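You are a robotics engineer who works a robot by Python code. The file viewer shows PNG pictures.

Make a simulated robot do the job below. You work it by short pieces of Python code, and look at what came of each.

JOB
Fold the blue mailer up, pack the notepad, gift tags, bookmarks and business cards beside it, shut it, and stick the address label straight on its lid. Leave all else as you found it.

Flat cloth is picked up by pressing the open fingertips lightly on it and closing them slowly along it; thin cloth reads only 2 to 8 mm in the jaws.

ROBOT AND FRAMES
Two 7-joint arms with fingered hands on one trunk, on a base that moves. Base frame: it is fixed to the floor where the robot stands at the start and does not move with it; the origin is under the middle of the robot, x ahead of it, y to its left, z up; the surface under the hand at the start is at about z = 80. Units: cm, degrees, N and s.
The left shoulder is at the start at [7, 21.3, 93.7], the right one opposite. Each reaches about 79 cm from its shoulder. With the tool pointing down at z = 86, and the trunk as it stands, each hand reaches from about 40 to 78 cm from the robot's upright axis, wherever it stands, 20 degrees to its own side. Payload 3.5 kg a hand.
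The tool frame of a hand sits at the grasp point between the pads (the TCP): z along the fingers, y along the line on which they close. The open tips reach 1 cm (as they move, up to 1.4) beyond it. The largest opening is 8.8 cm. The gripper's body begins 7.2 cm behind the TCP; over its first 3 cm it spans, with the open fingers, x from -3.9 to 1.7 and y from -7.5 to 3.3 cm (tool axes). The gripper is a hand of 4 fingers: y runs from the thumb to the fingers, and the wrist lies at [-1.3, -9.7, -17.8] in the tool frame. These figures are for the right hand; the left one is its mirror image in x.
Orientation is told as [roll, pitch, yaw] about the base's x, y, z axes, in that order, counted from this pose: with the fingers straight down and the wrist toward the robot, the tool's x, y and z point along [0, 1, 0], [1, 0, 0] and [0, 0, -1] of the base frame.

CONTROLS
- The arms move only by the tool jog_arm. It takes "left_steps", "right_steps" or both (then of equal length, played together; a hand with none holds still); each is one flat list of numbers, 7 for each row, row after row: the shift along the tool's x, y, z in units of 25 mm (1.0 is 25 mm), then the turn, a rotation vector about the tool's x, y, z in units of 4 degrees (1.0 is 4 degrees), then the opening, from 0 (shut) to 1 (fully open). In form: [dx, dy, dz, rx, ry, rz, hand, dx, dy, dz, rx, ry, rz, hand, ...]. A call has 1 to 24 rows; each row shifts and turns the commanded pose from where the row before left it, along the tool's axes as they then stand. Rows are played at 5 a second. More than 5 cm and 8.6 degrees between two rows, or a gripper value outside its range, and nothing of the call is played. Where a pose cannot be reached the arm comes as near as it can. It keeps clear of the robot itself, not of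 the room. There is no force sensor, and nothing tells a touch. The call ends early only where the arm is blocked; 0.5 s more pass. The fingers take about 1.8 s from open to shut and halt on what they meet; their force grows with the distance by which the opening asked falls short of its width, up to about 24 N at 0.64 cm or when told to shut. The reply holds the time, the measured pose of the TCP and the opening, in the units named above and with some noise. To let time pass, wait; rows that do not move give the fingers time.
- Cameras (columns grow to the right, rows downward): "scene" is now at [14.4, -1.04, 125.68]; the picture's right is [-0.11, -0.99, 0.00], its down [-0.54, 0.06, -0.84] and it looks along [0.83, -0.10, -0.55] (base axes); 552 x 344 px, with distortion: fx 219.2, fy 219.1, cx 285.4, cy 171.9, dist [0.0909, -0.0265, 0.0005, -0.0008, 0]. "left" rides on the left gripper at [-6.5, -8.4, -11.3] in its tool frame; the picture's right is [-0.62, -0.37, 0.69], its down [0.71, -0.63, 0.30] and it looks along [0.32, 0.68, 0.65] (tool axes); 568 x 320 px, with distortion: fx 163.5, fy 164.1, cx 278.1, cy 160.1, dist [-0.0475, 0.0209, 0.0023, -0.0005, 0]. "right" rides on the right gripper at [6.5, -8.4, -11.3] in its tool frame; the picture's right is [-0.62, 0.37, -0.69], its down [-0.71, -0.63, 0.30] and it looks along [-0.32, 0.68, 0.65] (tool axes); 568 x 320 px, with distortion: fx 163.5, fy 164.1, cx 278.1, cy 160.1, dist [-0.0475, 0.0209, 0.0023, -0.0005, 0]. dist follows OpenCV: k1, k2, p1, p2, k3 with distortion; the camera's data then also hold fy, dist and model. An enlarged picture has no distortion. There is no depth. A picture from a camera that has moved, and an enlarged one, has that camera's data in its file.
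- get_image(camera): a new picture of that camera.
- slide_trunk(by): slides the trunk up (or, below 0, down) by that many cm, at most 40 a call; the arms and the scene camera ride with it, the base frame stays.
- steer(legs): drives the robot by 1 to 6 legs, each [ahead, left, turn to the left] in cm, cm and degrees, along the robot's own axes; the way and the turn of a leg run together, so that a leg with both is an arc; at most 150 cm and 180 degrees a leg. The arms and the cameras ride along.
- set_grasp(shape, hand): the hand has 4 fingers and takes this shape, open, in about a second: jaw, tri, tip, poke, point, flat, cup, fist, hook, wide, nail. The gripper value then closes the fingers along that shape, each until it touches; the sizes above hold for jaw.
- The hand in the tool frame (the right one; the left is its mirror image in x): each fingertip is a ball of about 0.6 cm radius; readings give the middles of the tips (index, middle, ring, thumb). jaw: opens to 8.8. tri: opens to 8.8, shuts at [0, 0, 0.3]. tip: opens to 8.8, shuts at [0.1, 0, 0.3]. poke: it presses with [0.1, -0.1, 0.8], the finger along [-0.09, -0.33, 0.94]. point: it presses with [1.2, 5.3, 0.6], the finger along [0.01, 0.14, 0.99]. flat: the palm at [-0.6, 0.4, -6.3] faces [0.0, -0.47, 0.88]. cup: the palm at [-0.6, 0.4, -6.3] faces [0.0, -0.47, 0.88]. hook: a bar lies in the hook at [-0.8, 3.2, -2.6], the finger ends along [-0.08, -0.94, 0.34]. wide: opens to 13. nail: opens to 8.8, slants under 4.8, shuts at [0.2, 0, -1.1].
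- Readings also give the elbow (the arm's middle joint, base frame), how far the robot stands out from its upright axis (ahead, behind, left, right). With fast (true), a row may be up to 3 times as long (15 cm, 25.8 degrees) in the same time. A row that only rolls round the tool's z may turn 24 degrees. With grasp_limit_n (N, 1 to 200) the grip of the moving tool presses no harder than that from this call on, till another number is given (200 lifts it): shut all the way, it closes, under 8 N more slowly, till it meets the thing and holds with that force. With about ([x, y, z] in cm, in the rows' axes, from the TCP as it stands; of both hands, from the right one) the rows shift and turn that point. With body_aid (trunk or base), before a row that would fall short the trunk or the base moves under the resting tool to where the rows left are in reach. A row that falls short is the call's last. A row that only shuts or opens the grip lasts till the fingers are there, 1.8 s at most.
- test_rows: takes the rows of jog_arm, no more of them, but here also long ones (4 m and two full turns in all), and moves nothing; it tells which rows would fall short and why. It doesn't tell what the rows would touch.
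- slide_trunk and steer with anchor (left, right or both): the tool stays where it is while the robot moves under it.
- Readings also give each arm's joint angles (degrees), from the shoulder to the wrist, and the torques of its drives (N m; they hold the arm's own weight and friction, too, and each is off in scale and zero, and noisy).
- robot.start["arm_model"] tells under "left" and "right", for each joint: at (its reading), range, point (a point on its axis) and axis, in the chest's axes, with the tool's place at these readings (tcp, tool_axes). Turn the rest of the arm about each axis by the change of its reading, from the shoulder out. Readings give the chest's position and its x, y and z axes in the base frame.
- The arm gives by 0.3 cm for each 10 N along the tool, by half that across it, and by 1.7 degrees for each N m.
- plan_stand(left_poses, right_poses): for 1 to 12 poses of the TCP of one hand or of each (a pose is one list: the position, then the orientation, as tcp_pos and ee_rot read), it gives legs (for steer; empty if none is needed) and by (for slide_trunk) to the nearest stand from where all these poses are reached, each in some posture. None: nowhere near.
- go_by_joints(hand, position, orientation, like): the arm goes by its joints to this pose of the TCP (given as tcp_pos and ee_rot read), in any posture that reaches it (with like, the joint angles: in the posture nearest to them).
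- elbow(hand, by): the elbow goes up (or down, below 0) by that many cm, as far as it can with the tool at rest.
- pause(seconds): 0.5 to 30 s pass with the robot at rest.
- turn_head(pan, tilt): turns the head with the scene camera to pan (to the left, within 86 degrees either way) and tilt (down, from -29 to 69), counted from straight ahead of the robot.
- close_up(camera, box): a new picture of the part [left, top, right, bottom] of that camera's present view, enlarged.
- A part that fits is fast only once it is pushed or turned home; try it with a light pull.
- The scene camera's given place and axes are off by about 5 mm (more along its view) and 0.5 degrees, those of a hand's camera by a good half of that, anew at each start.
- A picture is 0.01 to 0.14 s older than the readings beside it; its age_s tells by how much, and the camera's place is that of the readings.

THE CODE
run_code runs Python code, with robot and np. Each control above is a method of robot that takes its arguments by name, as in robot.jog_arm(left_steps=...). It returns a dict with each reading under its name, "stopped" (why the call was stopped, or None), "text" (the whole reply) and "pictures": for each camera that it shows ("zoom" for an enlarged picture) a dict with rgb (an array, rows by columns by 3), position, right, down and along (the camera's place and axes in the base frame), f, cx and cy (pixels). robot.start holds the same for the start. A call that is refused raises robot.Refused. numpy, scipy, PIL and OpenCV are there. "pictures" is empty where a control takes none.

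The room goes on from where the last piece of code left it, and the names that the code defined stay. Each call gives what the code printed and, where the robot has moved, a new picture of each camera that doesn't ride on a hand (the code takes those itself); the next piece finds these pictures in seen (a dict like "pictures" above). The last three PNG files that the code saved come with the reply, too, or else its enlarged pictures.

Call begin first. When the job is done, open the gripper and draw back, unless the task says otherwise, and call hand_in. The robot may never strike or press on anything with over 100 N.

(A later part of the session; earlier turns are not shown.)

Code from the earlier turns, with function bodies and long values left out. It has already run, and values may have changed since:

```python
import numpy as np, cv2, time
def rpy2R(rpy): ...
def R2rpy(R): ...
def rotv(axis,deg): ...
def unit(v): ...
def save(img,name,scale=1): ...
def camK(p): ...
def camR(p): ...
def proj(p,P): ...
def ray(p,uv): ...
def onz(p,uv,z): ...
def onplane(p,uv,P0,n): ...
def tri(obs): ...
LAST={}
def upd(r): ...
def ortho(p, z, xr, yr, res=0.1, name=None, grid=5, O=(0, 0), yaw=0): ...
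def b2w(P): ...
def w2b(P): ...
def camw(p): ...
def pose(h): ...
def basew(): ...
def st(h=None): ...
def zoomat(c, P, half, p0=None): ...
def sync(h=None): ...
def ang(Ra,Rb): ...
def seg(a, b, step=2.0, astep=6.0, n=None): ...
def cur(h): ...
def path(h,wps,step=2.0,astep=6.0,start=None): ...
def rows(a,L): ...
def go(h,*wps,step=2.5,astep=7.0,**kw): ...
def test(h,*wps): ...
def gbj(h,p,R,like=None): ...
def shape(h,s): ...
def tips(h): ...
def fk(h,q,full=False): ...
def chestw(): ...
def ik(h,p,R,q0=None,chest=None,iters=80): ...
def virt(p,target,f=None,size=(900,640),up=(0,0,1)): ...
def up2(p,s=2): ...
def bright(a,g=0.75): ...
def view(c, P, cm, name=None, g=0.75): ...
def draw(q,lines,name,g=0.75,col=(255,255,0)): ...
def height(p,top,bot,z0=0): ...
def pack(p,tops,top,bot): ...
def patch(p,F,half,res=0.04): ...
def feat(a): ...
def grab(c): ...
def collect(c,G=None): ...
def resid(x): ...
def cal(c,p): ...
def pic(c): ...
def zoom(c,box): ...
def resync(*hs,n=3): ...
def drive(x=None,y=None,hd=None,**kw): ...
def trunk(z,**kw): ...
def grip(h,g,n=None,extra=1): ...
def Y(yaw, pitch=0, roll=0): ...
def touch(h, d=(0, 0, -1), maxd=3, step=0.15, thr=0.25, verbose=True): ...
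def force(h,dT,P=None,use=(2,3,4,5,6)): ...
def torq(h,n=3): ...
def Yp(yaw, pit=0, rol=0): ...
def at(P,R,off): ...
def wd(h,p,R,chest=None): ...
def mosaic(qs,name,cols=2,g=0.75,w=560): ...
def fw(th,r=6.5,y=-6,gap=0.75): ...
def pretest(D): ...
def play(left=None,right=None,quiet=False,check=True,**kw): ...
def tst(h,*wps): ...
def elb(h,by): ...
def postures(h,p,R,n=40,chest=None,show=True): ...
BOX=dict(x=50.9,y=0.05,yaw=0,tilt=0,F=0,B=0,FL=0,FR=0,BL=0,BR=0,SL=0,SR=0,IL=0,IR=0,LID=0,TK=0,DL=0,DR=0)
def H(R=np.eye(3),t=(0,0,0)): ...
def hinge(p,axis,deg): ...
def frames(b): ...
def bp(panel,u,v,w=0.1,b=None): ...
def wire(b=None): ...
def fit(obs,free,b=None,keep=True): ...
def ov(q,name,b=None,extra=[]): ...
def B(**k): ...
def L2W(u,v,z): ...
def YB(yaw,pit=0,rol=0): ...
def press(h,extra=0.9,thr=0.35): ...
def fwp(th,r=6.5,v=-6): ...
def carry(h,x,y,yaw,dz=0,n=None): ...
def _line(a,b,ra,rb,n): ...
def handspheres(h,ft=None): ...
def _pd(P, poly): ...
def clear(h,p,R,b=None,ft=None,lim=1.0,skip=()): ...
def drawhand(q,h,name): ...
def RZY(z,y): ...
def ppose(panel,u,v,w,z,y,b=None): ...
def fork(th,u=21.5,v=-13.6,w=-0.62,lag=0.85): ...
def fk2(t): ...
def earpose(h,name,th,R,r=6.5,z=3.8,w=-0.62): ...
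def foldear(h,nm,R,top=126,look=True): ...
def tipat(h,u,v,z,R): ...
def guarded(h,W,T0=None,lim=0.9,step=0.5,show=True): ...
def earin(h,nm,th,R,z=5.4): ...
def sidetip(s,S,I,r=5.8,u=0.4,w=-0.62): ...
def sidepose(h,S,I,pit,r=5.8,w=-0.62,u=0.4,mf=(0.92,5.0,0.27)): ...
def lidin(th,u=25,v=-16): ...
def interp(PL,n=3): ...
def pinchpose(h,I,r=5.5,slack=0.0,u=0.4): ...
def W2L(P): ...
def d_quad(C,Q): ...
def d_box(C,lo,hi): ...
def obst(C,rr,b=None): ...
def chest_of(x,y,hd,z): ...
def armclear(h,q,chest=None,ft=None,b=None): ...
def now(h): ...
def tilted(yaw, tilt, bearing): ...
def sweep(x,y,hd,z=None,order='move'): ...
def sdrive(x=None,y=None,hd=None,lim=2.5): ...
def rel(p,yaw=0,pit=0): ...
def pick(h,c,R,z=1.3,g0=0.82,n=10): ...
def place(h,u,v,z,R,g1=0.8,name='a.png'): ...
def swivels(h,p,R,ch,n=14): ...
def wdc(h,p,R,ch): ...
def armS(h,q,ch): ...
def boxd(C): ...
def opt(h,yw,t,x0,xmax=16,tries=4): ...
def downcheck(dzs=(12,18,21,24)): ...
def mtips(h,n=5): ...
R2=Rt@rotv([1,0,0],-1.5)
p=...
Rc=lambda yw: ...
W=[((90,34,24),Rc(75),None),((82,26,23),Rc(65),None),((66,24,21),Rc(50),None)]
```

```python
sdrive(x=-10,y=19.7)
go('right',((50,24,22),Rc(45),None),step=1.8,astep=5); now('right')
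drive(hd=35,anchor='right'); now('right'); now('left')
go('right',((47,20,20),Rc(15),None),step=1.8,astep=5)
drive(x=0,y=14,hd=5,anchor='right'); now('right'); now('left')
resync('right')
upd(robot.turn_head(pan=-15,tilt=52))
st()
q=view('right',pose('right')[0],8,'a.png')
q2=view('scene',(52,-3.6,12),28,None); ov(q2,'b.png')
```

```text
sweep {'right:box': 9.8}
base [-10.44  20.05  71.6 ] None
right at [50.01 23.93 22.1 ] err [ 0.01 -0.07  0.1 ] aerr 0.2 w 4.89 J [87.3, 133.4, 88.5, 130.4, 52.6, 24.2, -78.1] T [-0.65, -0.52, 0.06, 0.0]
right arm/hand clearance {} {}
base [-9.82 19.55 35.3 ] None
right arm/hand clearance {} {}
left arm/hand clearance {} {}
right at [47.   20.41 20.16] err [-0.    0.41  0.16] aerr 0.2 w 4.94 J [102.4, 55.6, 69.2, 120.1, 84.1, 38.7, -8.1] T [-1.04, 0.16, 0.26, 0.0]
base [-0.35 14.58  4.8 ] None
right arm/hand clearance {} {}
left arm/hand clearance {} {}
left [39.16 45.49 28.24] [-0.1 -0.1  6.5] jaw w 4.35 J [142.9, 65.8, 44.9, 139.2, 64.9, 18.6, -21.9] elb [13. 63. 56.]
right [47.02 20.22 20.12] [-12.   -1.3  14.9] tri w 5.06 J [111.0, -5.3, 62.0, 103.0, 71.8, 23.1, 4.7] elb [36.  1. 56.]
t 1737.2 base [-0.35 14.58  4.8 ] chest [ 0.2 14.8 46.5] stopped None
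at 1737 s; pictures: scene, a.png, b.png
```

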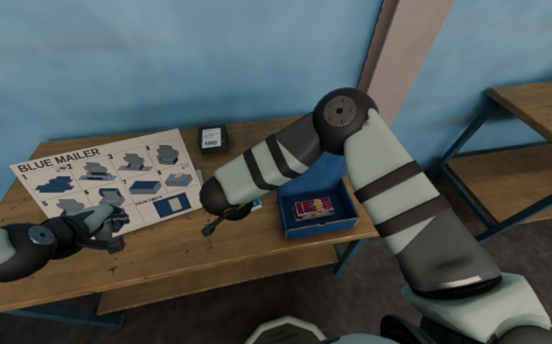

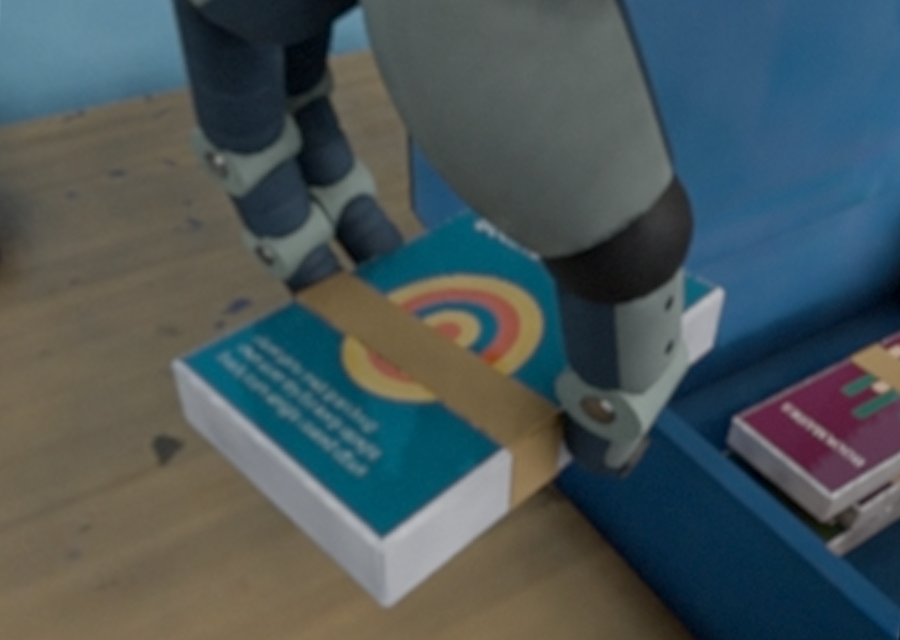

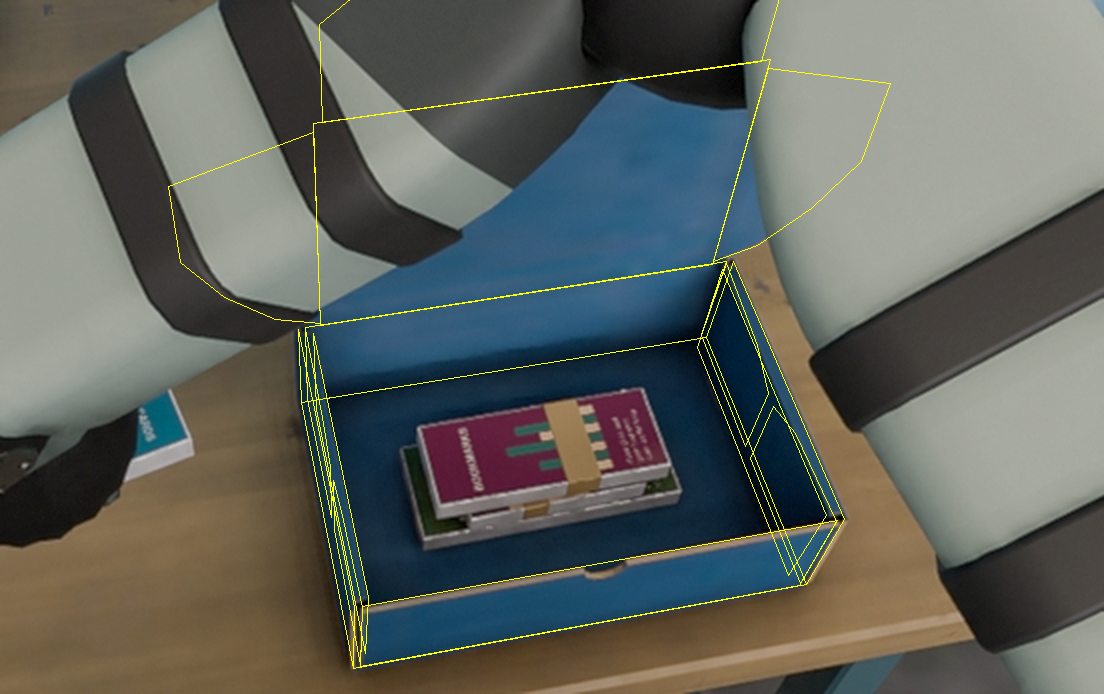

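```python
c=W2L(onz(q2,[(416,427),(644,389),(668,463),(441,505)],4.67).mean(0)); print(c)
go('right',(L2W(-3,10,18),Rc(5),None),step=1.8,astep=5,quiet=True)
trunk(40,anchor='right'); resync('right')
q=place('right',0.6,0.0,5.95,Rc(1.2),g1=0.8)
```

```text
[0.42 0.42 4.67]
right at [50.73 -3.57  5.97] err [ 0.1  -0.01  0.02] aerr 0.4 w 5.01 J [108.7, 27.6, 37.3, 114.1, 48.9, 40.8, -10.5] T [-1.22, 0.03, 0.35, 0.03]
dT [-0.01  0.07 -0.08  0.2  -0.    0.    0.  ]
right at [47.33 -1.59 20.07] err [0.11 0.11 0.07] aerr 0.4 w 7.14 J [132.4, 28.1, 46.3, 130.9, 66.2, 22.3, 4.0] T [-3.05, 0.17, 0.24, 0.01]
at 1757 s; pictures: scene, a.png
```

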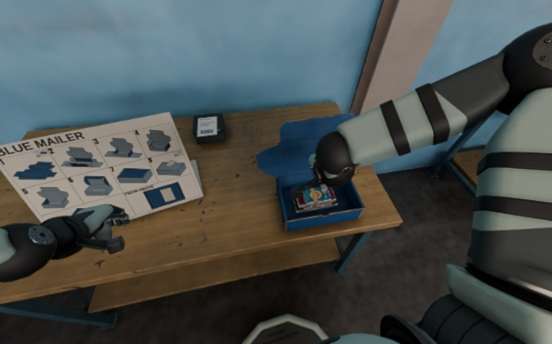

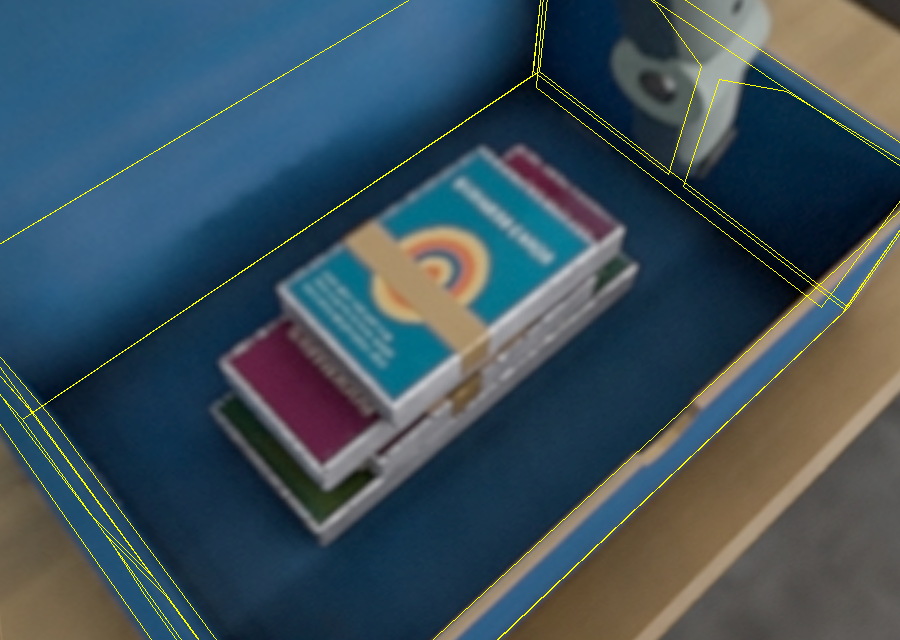

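```python
go('right',((44,-14,22),Yp(10),None),quiet=True)
shape('right','jaw'); grip('right',0.4)
sdrive(x=-1,y=-3.9); sdrive(hd=1)
upd(robot.turn_head(pan=0,tilt=42))
def flappose(h,al,hang=None,r=4.8,uf=26.1,gam=30,w=0.1,b=None):
    s=1 if h=='left' else -1; k='DL' if s>0 else 'DR'; b=dict(b or BOX); hang=al if hang is None else hang
    b[k]=al; p=bp(k,uf,s*(11.35+r),w,b)
    b[k]=hang; _,R=ppose(k,uf,s*(11.35+r),w,(-np.sin(np.radians(gam)),-s*np.cos(np.radians(gam)),0),(0,0,-1),b)
    return p-R@[0,0,0.3],R
st()
for h in('right','left'):
    for al,hg,r in((0,0,11),(0,0,4.8),(45,45,4.8),(85,75,4.8)):
        p,R=flappose(h,al,hg,r); print(h,al,p.round(1),R2rpy(R).round(0),'wd %.0f'%wd(h,p,R),clear(h,p,R,B(DL=al,DR=al),lim=2,skip=('DL','DR')))
        if h=='right': postures(h,p,R,n=16)
q=view('scene',(55,-3.6,16),30,None); ov(q,'a.png')
```

```text
right w 3.48
sweep {}
base [-0.68 -3.96  4.8 ] None
sweep {}
base [-0.65 -4.09  0.8 ] None
left [40.52 24.08 21.91] [ 0.  -0.2  2.7] jaw w 4.35 J [143.0, 65.9, 44.8, 138.9, 64.8, 18.5, -22.2] elb [15. 44. 50.]
right [ 41.54 -35.41  22.01] [ 0.1 -0.2  6.3] jaw w 3.58 J [154.2, 82.4, 37.7, 133.0, 66.1, 12.1, -48.4] elb [ 12. -54.  44.]
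t 1770.0 base [-0.65 -4.09  0.8 ] chest [-0.6 -3.9 39.9] stopped None
right 0 [ 59.3 -26.1  18.1] [60.  3.  1.] wd 49 {}
[  60.  -15. -115.   79.  -25.  108.  139.] m 7 elb [ 32. -19.  26.]
[ 72.  61.  95.  79.  21. -26. -38.] m 52 elb [ 23. -49.  35.]
[ 94.  59.  57.  80.  -3. -27. -22.] m 64 elb [ 25. -49.  40.]
[102.  55.  41.  80. -16. -27. -14.] m 64 elb [ 26. -48.  42.]
[103.  18. -29.  63. -79.   9.  31.] m 5 elb [ 34. -35.  44.]
[109.  45.  17.  77. -38. -22.   1.] m 46 elb [ 28. -45.  44.]
[109.  33.  -3.  72. -58. -12.  15.] m 26 elb [ 31. -41.  45.]
right 0 [ 59.2 -19.9  18.1] [60.  3.  1.] wd 47 {}
[  56.  -22. -125.   82.  -44.  106.  128.] m 1 elb [ 31. -16.  25.]
[ 70.  57.  99.  86.  21. -16. -36.] m 48 elb [ 25. -48.  34.]
[ 90.  56.  66.  86.   2. -18. -24.] m 58 elb [ 26. -48.  39.]
[110.  39.  19.  84. -34. -12.   0.] m 50 elb [ 30. -43.  45.]
[110.  16. -17.  77. -67.   6.  23.] m 17 elb [ 34. -34.  47.]
right 45 [ 55.6 -18.5  18.3] [ 58.   2. -44.] wd 34 {}
[ 24.  44. 146. 121.  16.  62. -43.] m 1 elb [ 18. -44.  21.]
[ 55.  57. 108. 121.  15.  60. -17.] m 23 elb [ 23. -48.  30.]
[ 84.  57.  74. 121.  13.  58.  -1.] m 23 elb [ 25. -48.  37.]
[102.  51.  53. 121.  10.  58.  11.] m 23 elb [ 27. -46.  42.]
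[ -65.  140. -146.  121.    7.   57.   25.] m 1 elb [ 29. -43.  48.]
[122.  29.  22. 121.   4.  57.  37.] m 23 elb [ 31. -38.  52.]
[127.   9.   7. 121.  -2.  56.  57.] m 23 elb [ 32. -29.  55.]
[128.  -8.  -4. 121.  -6.  57.  72.] m 15 elb [ 31. -21.  56.]
right 85 [ 54.1 -15.4  18.4] [ 57.   1. -74.] wd 36 {}
[ 72.  34.  78. 117. -27. 107. -27.] m 8 elb [ 31. -39.  31.]
[ 79.  31.  66. 116. -44. 109. -34.] m 6 elb [ 33. -37.  34.]
[116. -11.  37. 111.  83.  31. 132.] m 1 elb [ 33. -17.  50.]
left 0 [58.5 19.1 18.1] [-60.   3.   1.] wd 48 {}
left 0 [58.6 12.9 18.1] [-60.   3.   1.] wd 47 {}
left 45 [55.1 11.4 18.3] [-58.   2.  46.] wd 34 {}
left 85 [53.7  8.2 18.4] [-57.   1.  76.] wd 36 {}
at 1770 s; pictures: scene, a.png
```

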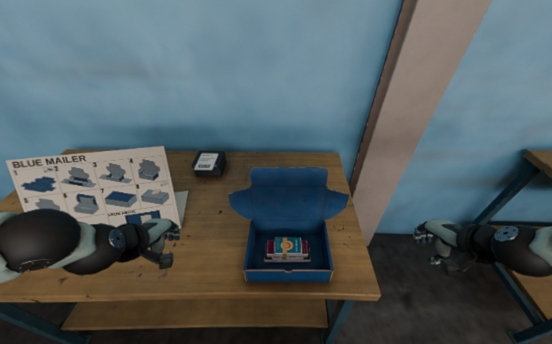

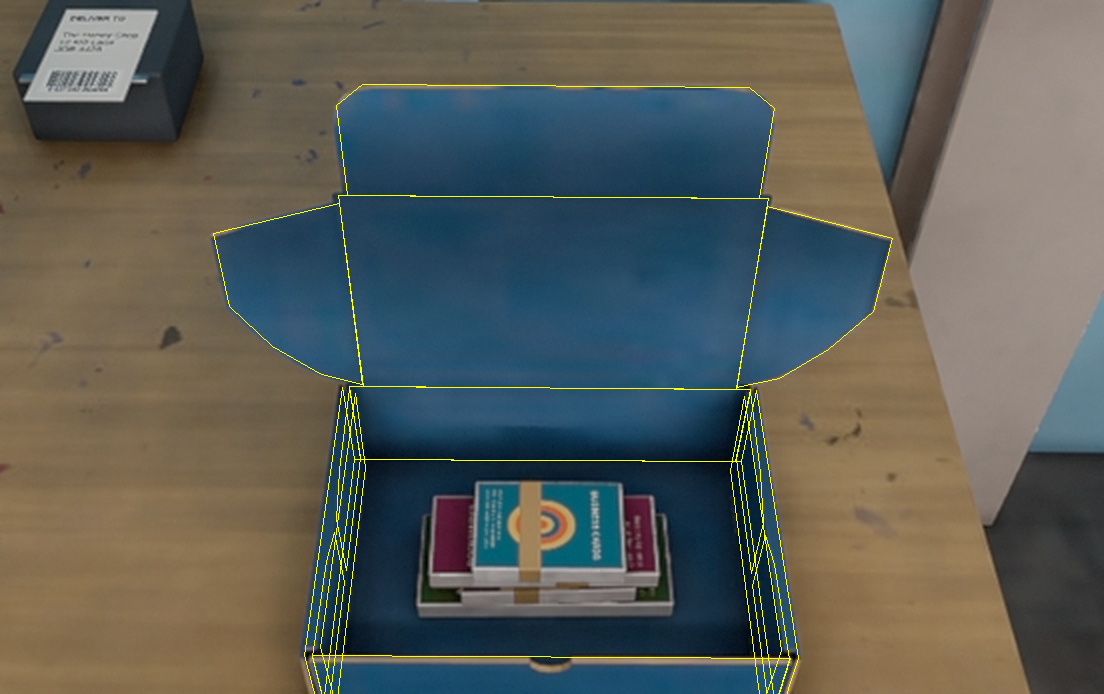

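```python
GAM=38
def both(WL,WR,step=2.5,astep=7,**kw):
    L=[];Rr=[]; a=cur('left'); b=cur('right')
    for wl,wr in zip(WL,WR):
        f=lambda a,w:(a[0] if w[0] is None else np.array(w[0],float),a[1] if w[1] is None else w[1],a[2] if w[2] is None else w[2])
        a2=f(a,wl); b2=f(b,wr); n=max(len(seg(a,a2,step,astep)),len(seg(b,b2,step,astep)))
        L+=seg(a,a2,n=n); Rr+=seg(b,b2,n=n); a,b=a2,b2
    if kw.pop('test',False): return pretest({'left':L,'right':Rr})
    return play(left=L,right=Rr,**kw)
def FP(h,al,hg,r=4.8,g=None,**k): return flappose(h,al,hg,r,gam=GAM,**k)+(g,)
sched=[(0,0,14),(0,0,10),(0,0,4.8),(15,20,4.8),(30,35,4.8),(45,47,4.8),(60,57,4.8),(80,65,4.8)]
print(both([FP('left',*s,g=0.45) for s in sched],[FP('right',*s,g=0.45) for s in sched],test=True))
both([FP('left',*s,g=0.45) for s in sched[:2]],[FP('right',*s,g=0.45) for s in sched[:2]])
now('left'); now('right')
q=view('scene',(55,-3.6,18),32,None); ov(q,'a.png')
ql=view('left',bp('DL',26,17),10); qr=view('right',bp('DR',26,-17),10); ov(ql,'b.png'); ov(qr,'c.png')
```

```text
(True, 'every row is in reach (of 24)')
left at [58.68 18.28 18.27] err [0.16 0.2  0.1 ] aerr 0.2 w 3.98 J [102.3, 55.7, 51.8, 86.1, 2.9, -19.3, -24.3] T [-1.67, -1.23, 0.07, -0.01]
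right at [ 59.18 -24.9   18.14] err [-0.07  0.19 -0.03] aerr 0.3 w 3.93 J [104.4, 56.3, 47.7, 85.6, -0.1, -20.9, -23.4] T [-2.22, -0.89, -0.01, 0.11]
left arm/hand clearance {} {'box': 3.1}
right arm/hand clearance {} {'box': 2.7}
at 1772 s; pictures: scene, a.png, b.png, c.png
```

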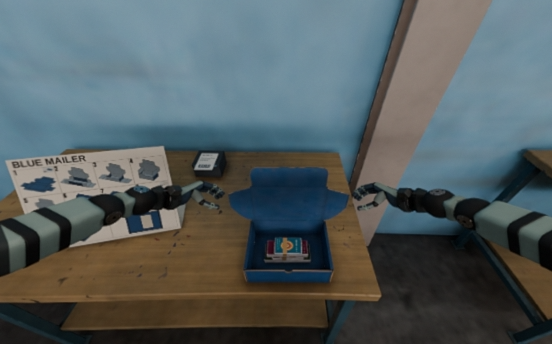

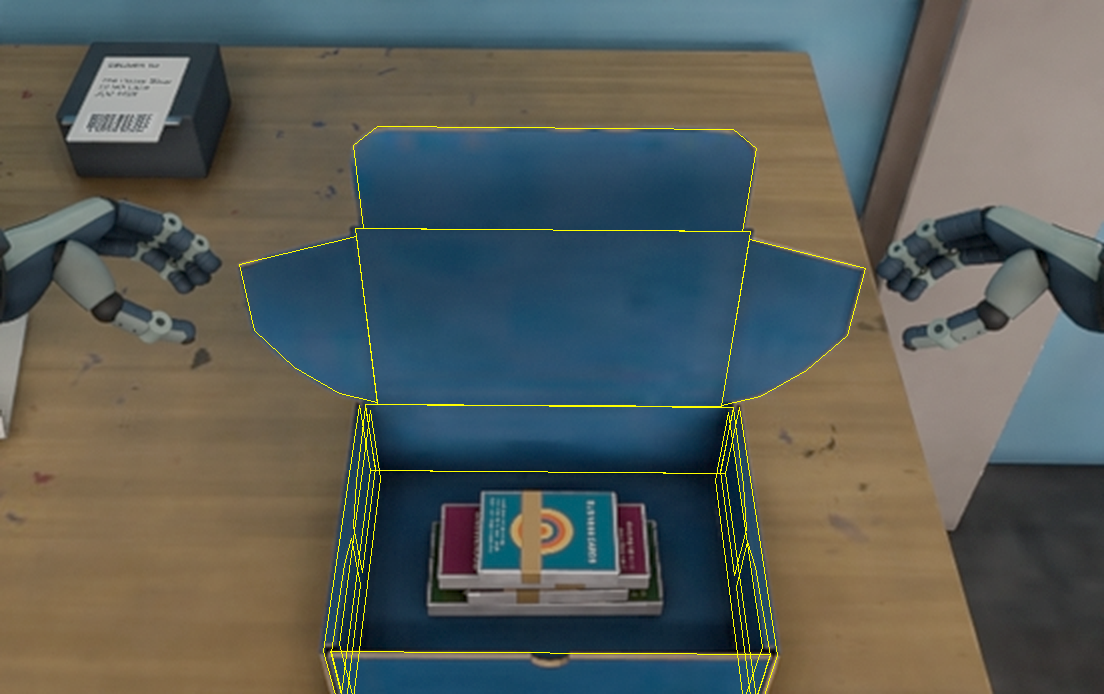

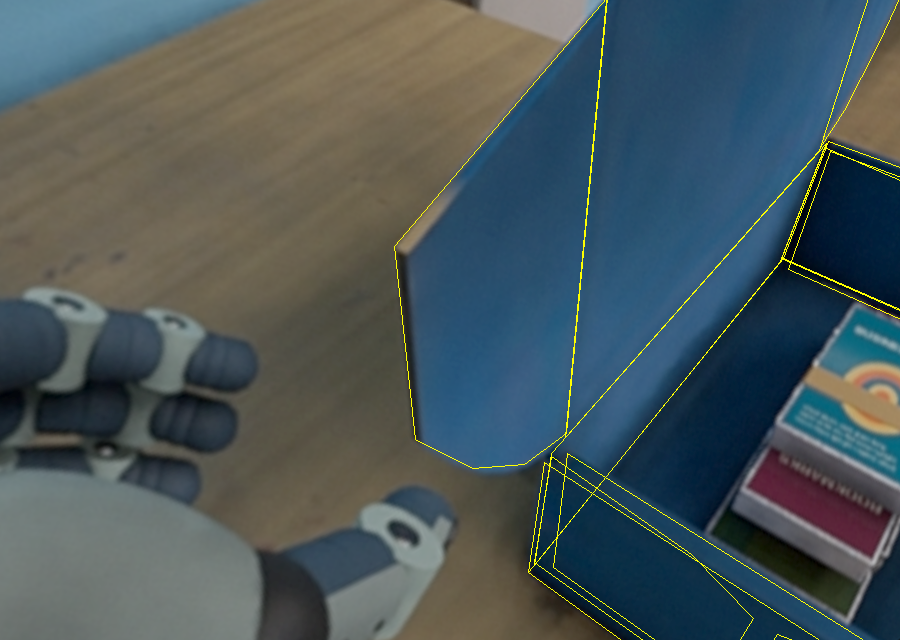

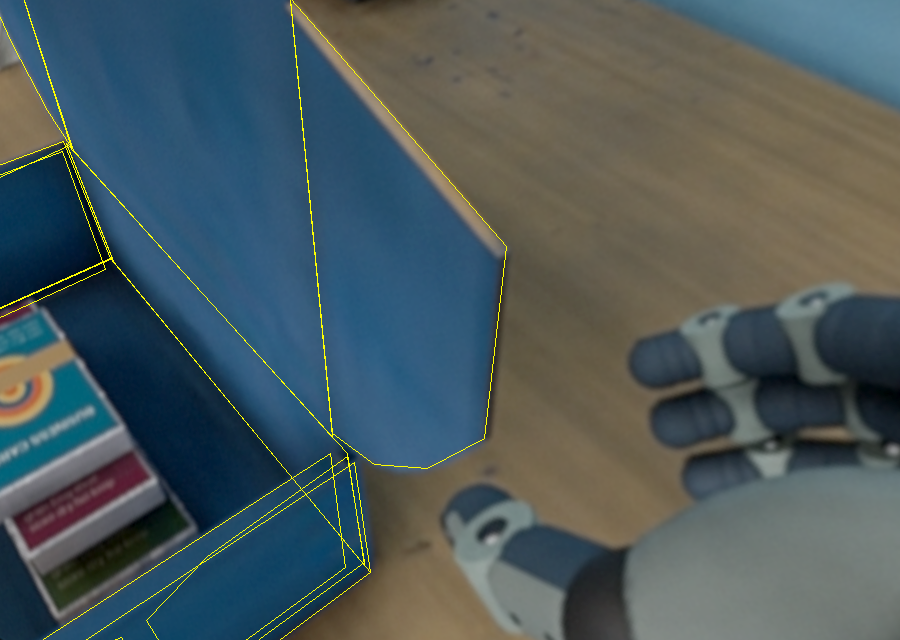

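```python
both([FP('left',0,0,4.8,g=0.45)],[FP('right',0,0,4.8,g=0.45)],step=1.5)
pl,Rl,_=cur('left'); pr,Rr,_=cur('right')
gs=(0.36,0.28,0.2,0.13,0.07,0.0,0.0)
play(left=[(pl,Rl,g) for g in gs],right=[(pr,Rr,g) for g in gs],grasp_limit_n=12)
print(LAST['left_fingertips'],LAST['right_fingertips'])
S=[(8,14,-3),(16,24,-4),(30,36,-5),(45,48,-6)]
both([FP('left',a,h_,g=0,b=B(LID=l)) for a,h_,l in S],[FP('right',a,h_,g=0,b=B(LID=l)) for a,h_,l in S],step=0.7,astep=4)
q=view('scene',(55,-3.6,18),28,None); ov(q,'a.png',B(LID=-6,DL=45,DR=45))
```

```text
left at [58.66 13.02 18.13] err [ 0.05  0.14 -0.04] aerr 0.2 w 3.98 J [100.5, 52.1, 55.4, 90.5, 4.6, -11.3, -22.5] T [-1.32, -1.19, 0.08, 0.03]
right at [ 59.2  -19.68  18.03] err [ 0.04  0.21 -0.14] aerr 0.2 w 3.93 J [103.9, 52.0, 48.8, 90.0, -0.1, -13.1, -20.8] T [-1.39, -0.81, 0.01, -0.01]
left at [58.64 13.03 18.15] err [ 0.04  0.15 -0.02] aerr 0.2 w 0.0 J [100.5, 52.1, 55.4, 90.6, 4.5, -11.3, -22.6] T [-1.49, -1.28, -0.04, 0.03]
right at [ 59.22 -19.67  18.03] err [ 0.06  0.22 -0.14] aerr 0.4 w 0.3 J [103.8, 52.0, 48.8, 89.9, -0.2, -13.1, -20.8] T [-1.81, -0.9, -0.01, 0.12]
[[-0.52, 0.56, 0.41], [0.94, 0.58, 0.28], [2.39, 0.5, 0.1], [0.0, -0.52, 0.34]] [[0.59, 0.52, 0.28], [-0.89, 0.49, 0.17], [-2.29, 0.39, 0.02], [0.08, -0.59, 0.22]]
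left at [55.65 11.52 18.45] err [ 0.04  0.17 -0.05] aerr 0.3 w 0.0 J [104.4, 40.3, 63.7, 117.3, 52.6, 50.6, 42.8] T [-0.8, -0.6, 0.08, 0.09]
right at [ 56.14 -18.45  18.71] err [0.02 0.   0.21] aerr 0.2 w 0.2 J [108.1, 41.3, 58.2, 118.1, 48.2, 49.7, 42.0] T [-1.21, -0.65, 0.43, 0.26]
at 1782 s; pictures: scene, a.png
```

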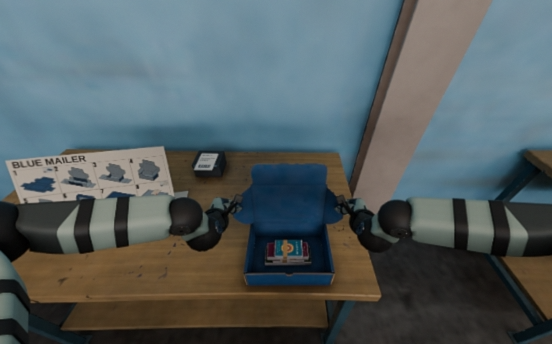

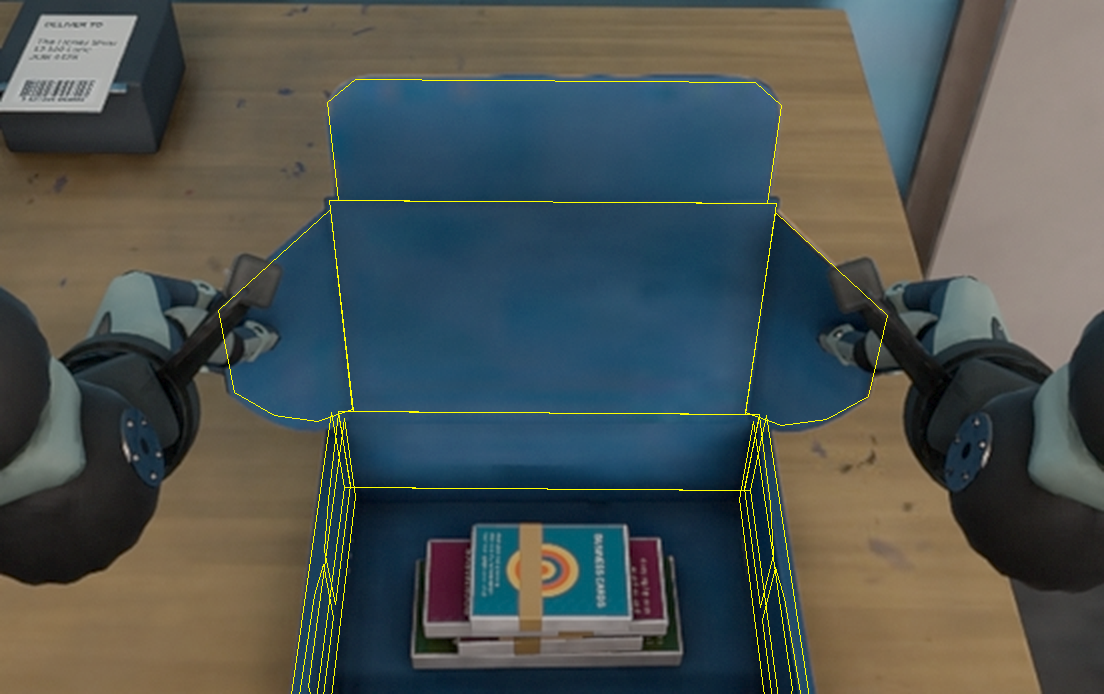

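```python
q=view('scene',(52,-3.6,12),34,None); ov(q,'a.png',B(LID=-6,DL=45,DR=45))
qr=view('right',L2W(0,-3,8),18); ov(qr,'b.png',B(LID=-6,DL=45,DR=45))
print(torq('left'),torq('right'))
```

```text
[11.82 -1.74  5.7  -0.59 -0.68 -0.02  0.02] [15.17 -2.42  7.45 -1.09 -0.59  0.45  0.22]
at 1785 s; pictures: scene, a.png, b.png
```

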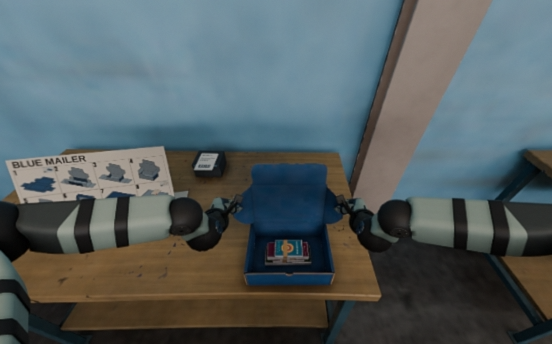

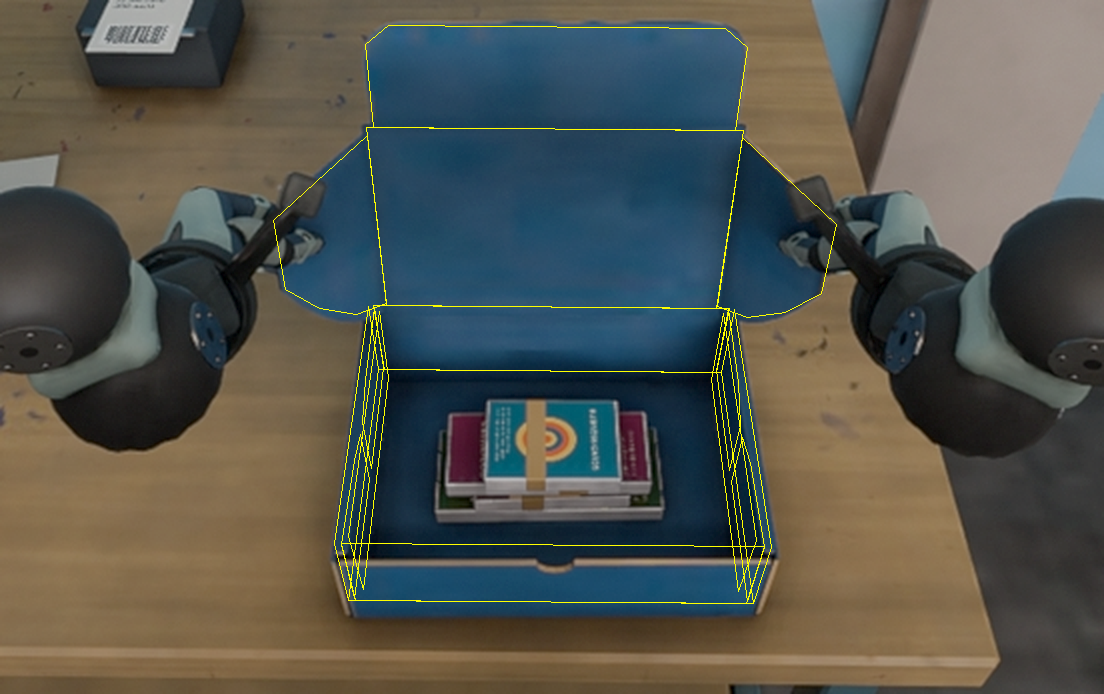

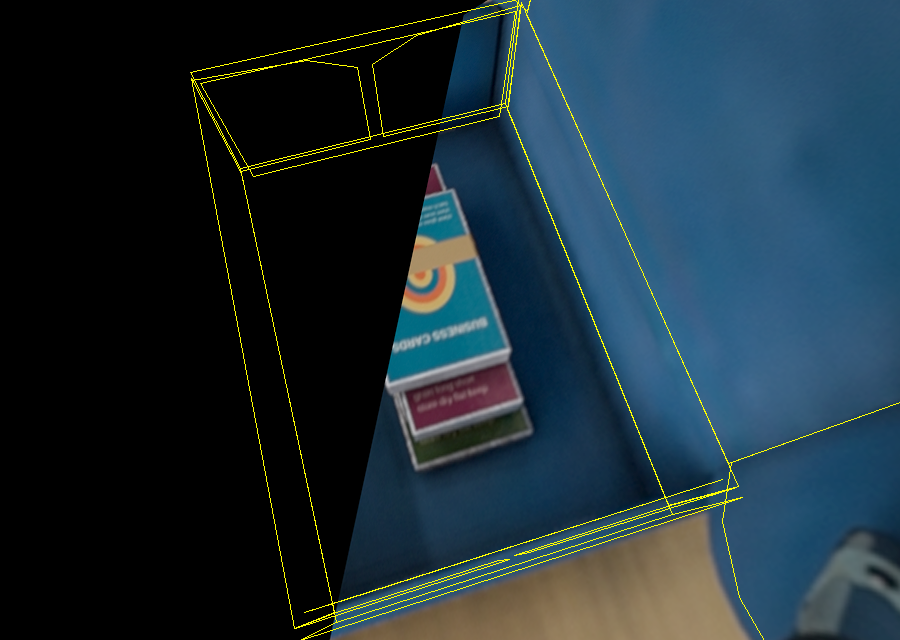

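```python
S=[(55,54,-6,0.4),(65,59,-6,0.8),(75,63,-6,1.2),(82,65,-6,1.5)]
W=lambda h:[FP(h,a,h_,g=0,b=B(LID=l,x=BOX['x']+dx)) for a,h_,l,dx in S]
both(W('left'),W('right'),step=0.6,astep=3)
q=view('scene',(52,-3.6,12),34,None); ov(q,'a.png',B(LID=-6,DL=82,DR=82,x=BOX['x']+1.5))
```

```text
left at [55.75  8.73 18.85] err [-0.02  0.19  0.2 ] aerr 0.4 w 0.0 J [108.9, 11.9, 58.0, 108.2, 83.9, 40.5, 94.0] T [-1.16, -0.41, 0.09, -0.11]
right at [ 56.09 -15.84  18.83] err [-0.09 -0.15  0.18] aerr 0.2 w 0.15 J [111.8, 13.0, 54.0, 110.4, 80.0, 39.7, 93.9] T [-1.85, 0.01, 0.47, 0.1]
at 1787 s; pictures: scene, a.png
```

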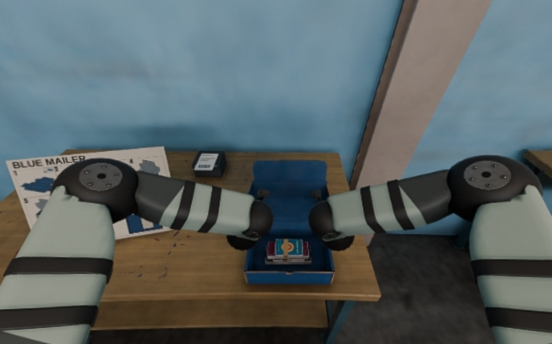

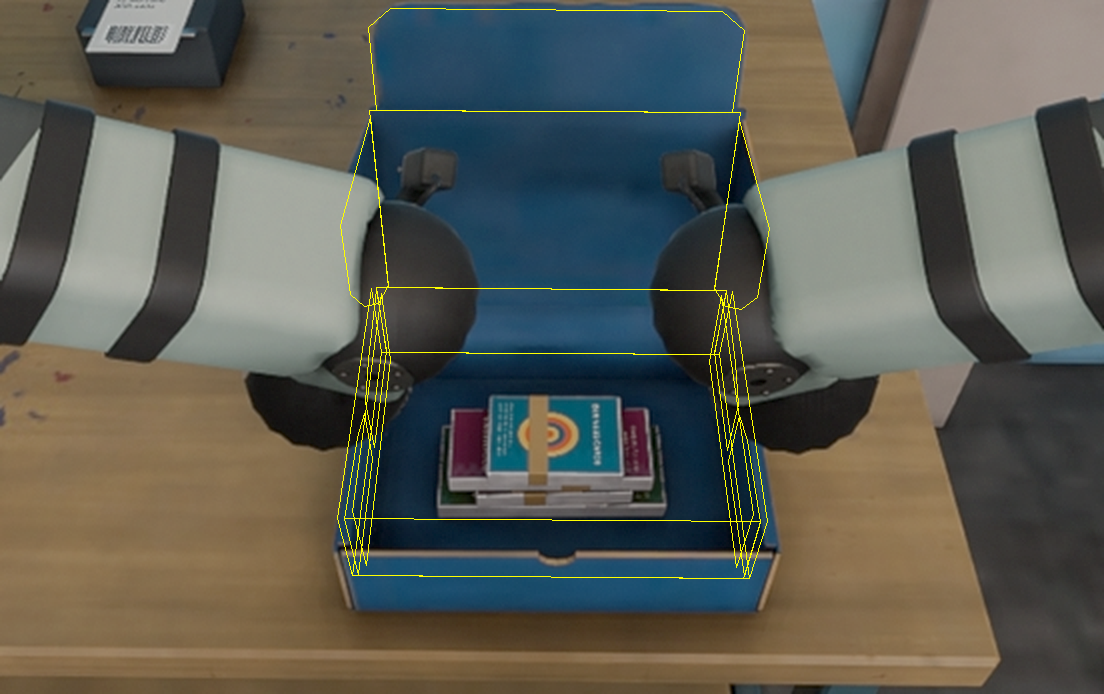

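```python
b1=B(LID=-6,x=BOX['x']+1.0)
W=lambda h,L:[FP(h,a,h_,r,g=g,b=b1) for a,h_,r,g in L]
L=[(68,60,4.8,0),(54,53,4.8,0)]
both(W('left',L),W('right',L),step=0.8,astep=4,quiet=True)
pl,Rl,_=cur('left'); pr,Rr,_=cur('right'); gs=(0.1,0.2,0.3,0.4,0.45,0.45)
play(left=[(pl,Rl,g) for g in gs],right=[(pr,Rr,g) for g in gs],quiet=True)
L=[(52,50,9,0.45),(45,40,14,0.45)]
both(W('left',L),W('right',L),step=1.5)
q=view('scene',(52,-3.6,14),32,'a.png')
ql=view('left',L2W(5,9,15),14,'b.png'); qr=view('right',L2W(5,-9,15),14,'c.png')
```

```text
left at [50.32 17.83 19.19] err [0.27 0.06 0.01] aerr 0.1 w 3.74 J [122.7, 61.0, 38.0, 130.0, 22.3, 43.6, 12.6] T [-0.72, -0.85, 0.37, -0.03]
right at [ 50.77 -24.92  19.27] err [-0.01  0.17  0.09] aerr 0.2 w 3.97 J [127.6, 62.2, 31.5, 130.2, 18.7, 41.8, 10.2] T [-0.61, -0.55, 0.24, 0.1]
at 1794 s; pictures: scene, a.png, b.png, c.png
```

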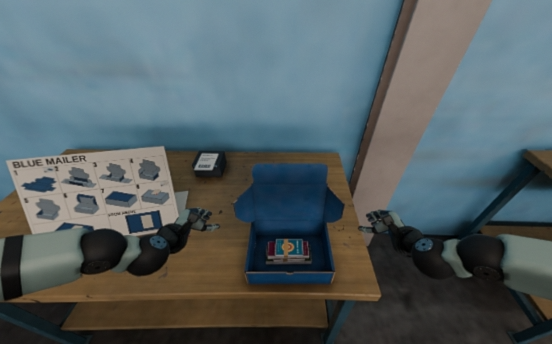

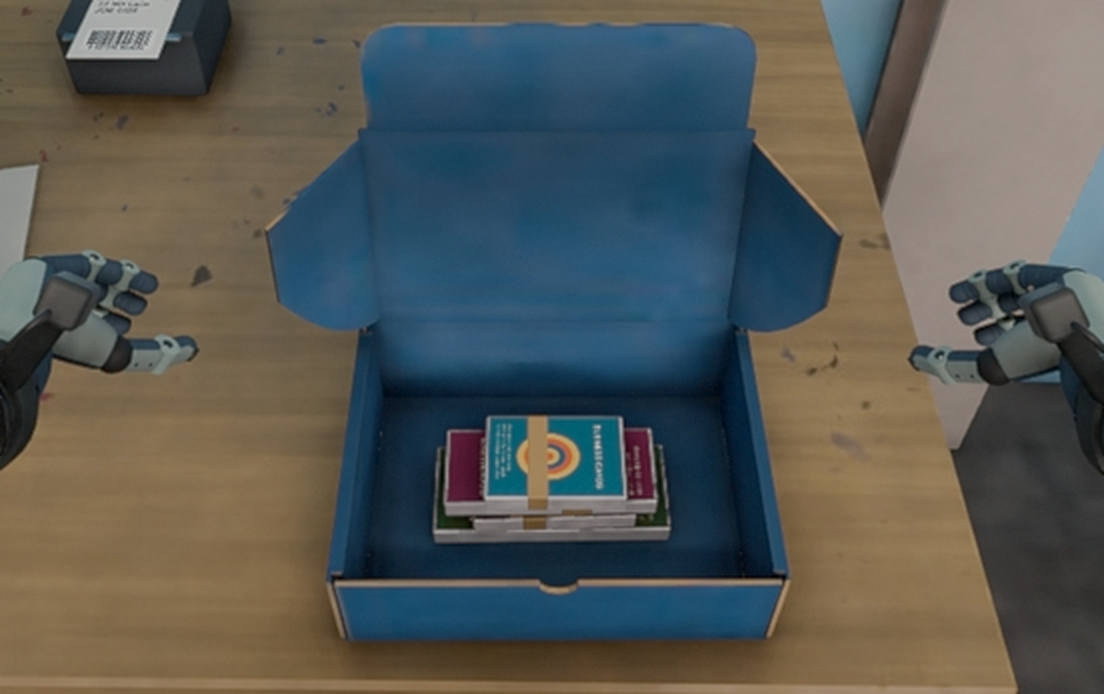

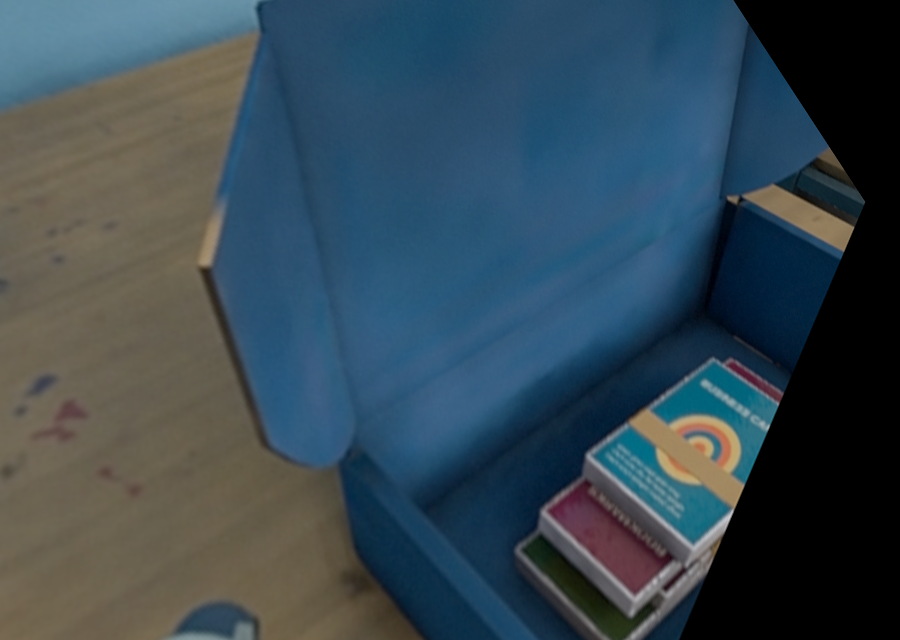

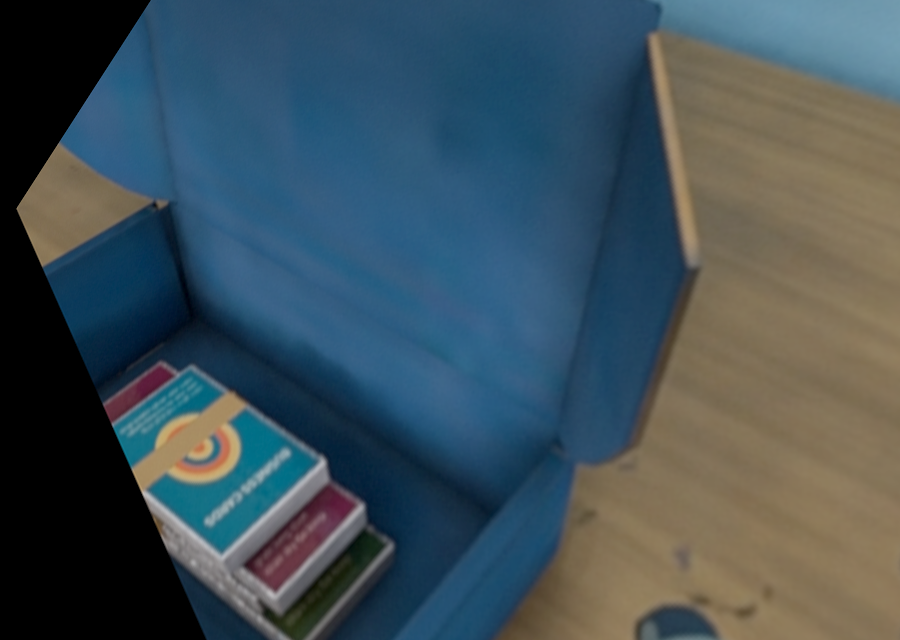

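```python
obs=[(q,'DL',29,18.45,(266,232)),(q,'DR',29,-18.45,(841,238)),(ql,'DL',29,18.45,(201,267)),(qr,'DR',29,-18.45,(697,266)),
(q,'LID',31.9,11.5,(358,129)),(q,'LID',31.9,-11.5,(754,129)),(ql,'LID',31.9,11.5,(257,3)),(qr,'LID',31.9,-11.5,(661,3)),
(q,'SL',-8.2,20.4,(329,578)),(q,'SR',-8.2,-20.4,(789,578)),(q,'base',-8.2,12.6,(343,639)),(q,'base',-8.2,-12.6,(770,638)),(q,'TK',39.3,0,(559,24))]
BOX.update(DL=45,DR=45,LID=-10)
fit(obs,['x','y','yaw','LID','DL','DR','TK'])
ov(q,'a.png')
FT0={'right':np.array([[0.5,0.6,0.3],[-0.9,0.6,0.3],[-2.3,0.6,0],[0,-0.7,0.3]])}; FT0['left']=FT0['right']*[-1,1,1]
def pokepose(h,al,hang,r=5.4,uf=26.5,gap=0.0,gam=20,b=None):
    # shut jaw; the foremost tip touches the flap's outer face
    s=1 if h=='left' else -1; k='DL' if s>0 else 'DR'; b=dict(b or BOX)
    _,R=flappose(h,0,hang,gam=gam,b=b); b[k]=al; T=frames(b)[k]; n=T[:3,2]
    tp=FT0[h]@R.T; i=np.argmax(tp@n)
    c=bp(k,uf,s*(11.35+r),-0.05-0.6-gap,b)
    ref=tp[0]+n*((tp[i]-tp[0])@n)
    return c-ref,R
for al,hg in((48,-10),(70,0),(90,15),(110,25),(128,35)):
    p,R=pokepose('right',al,hg); print(al,p.round(1),R2rpy(R).round(0),round(wd('right',p,R)),clear('right',p,R,B(DR=al),ft=FT0['right'],lim=1.0))
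```

```text
{'x': 49.87, 'y': -3.96, 'yaw': 1.63, 'LID': -8.21, 'DL': 45.98, 'DR': 51.71, 'TK': -1.87} res [0.3 1.8 3.7 3.2 6.2 5.8 8.8 9.4 1.3 2.4 3.5 4.1 0. ]
48 [ 56.3 -20.3  18.5] [71.  8. 12.] 49 {'DR:middle': 1.0, 'DR:thumb': 0.0, 'DR:index': 0.6}
70 [ 54.7 -18.5  18.7] [70.  8.  2.] 44 {'DR:middle': 0.8, 'DR:thumb': 0.0, 'DR:index': 0.3}
90 [ 53.8 -16.4  18.8] [ 68.   8. -14.] 38 {'DR:middle': 0.7, 'DR:thumb': 0.0, 'DR:index': 0.2}
110 [ 53.8 -14.2  18.8] [ 67.   7. -24.] 35 {'DR:middle': 0.5, 'DR:thumb': 0.1, 'DR:index': 0.0}
128 [ 54.3 -12.5  18.7] [ 65.   7. -34.] 34 {'DR:middle': 0.5, 'DR:thumb': 0.3, 'DR:index': 0.0}
at 1794 s; pictures: a.png
```

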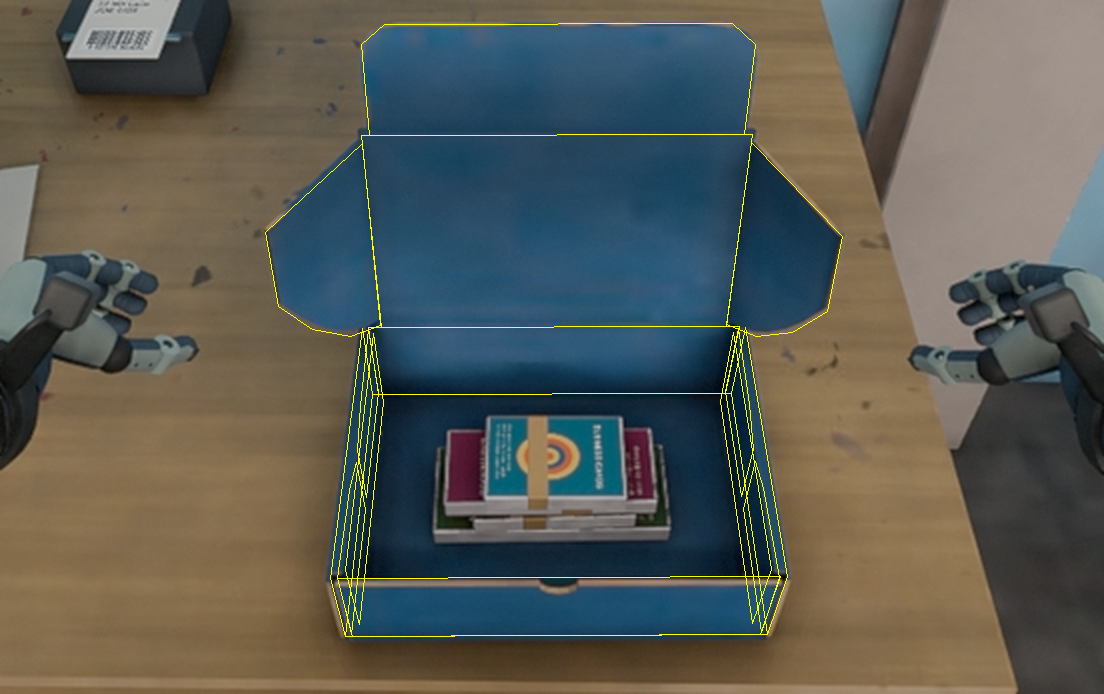

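```python
shape('left','poke'); shape('right','poke')
print(LAST['left_fingertips'],LAST['right_fingertips'],LAST['right_grip_width'])
FTP={'right':np.array(LAST['right_fingertips']),'left':np.array(LAST['left_fingertips'])}
def pokepose(h,al,hang,r=5.4,uf=26.3,gap=0.0,gam=20,b=None):
    s=1 if h=='left' else -1; k='DL' if s>0 else 'DR'; b=dict(b or BOX)
    _,R=flappose(h,0,hang,gam=gam,b=b); b[k]=al
    c=bp(k,uf,s*(11.35+r),-0.05-0.6-gap,b)
    return c-R@FTP[h][0],R
for al,hg in((48,0),(70,5),(90,15),(110,25),(128,35)):
    p,R=pokepose('right',al,hg); print(al,p.round(1),R2rpy(R).round(0),round(wd('right',p,R)),clear('right',p,R,B(DR=al),lim=1.5))
q=view('scene',pose('right')[0],14,'a.png')
```

```text
[[-0.19, 0.04, 0.29], [0.78, -0.28, -4.01], [2.13, -0.57, -4.56], [-0.55, -0.29, -3.34]] [[0.03, 1.13, 0.51], [-0.64, -0.31, -3.66], [-2.13, -0.6, -4.18], [2.81, 3.43, -2.6]] 0.0
48 [ 55.4 -19.8  18.9] [70.  8.  2.] 45 {'DR:index': 0.0}
70 [ 54.  -18.1  19.1] [69.  8. -3.] 41 {'DR:index': 0.0}
90 [ 53.3 -16.1  19.2] [ 68.   8. -14.] 37 {'DR:index': 0.0}
110 [ 53.3 -14.   19.2] [ 67.   7. -24.] 35 {'DR:index': 0.0}
128 [ 53.9 -12.2  19.1] [ 65.   7. -34.] 34 {'DR:index': 0.0}
at 1797 s; pictures: scene, a.png
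```

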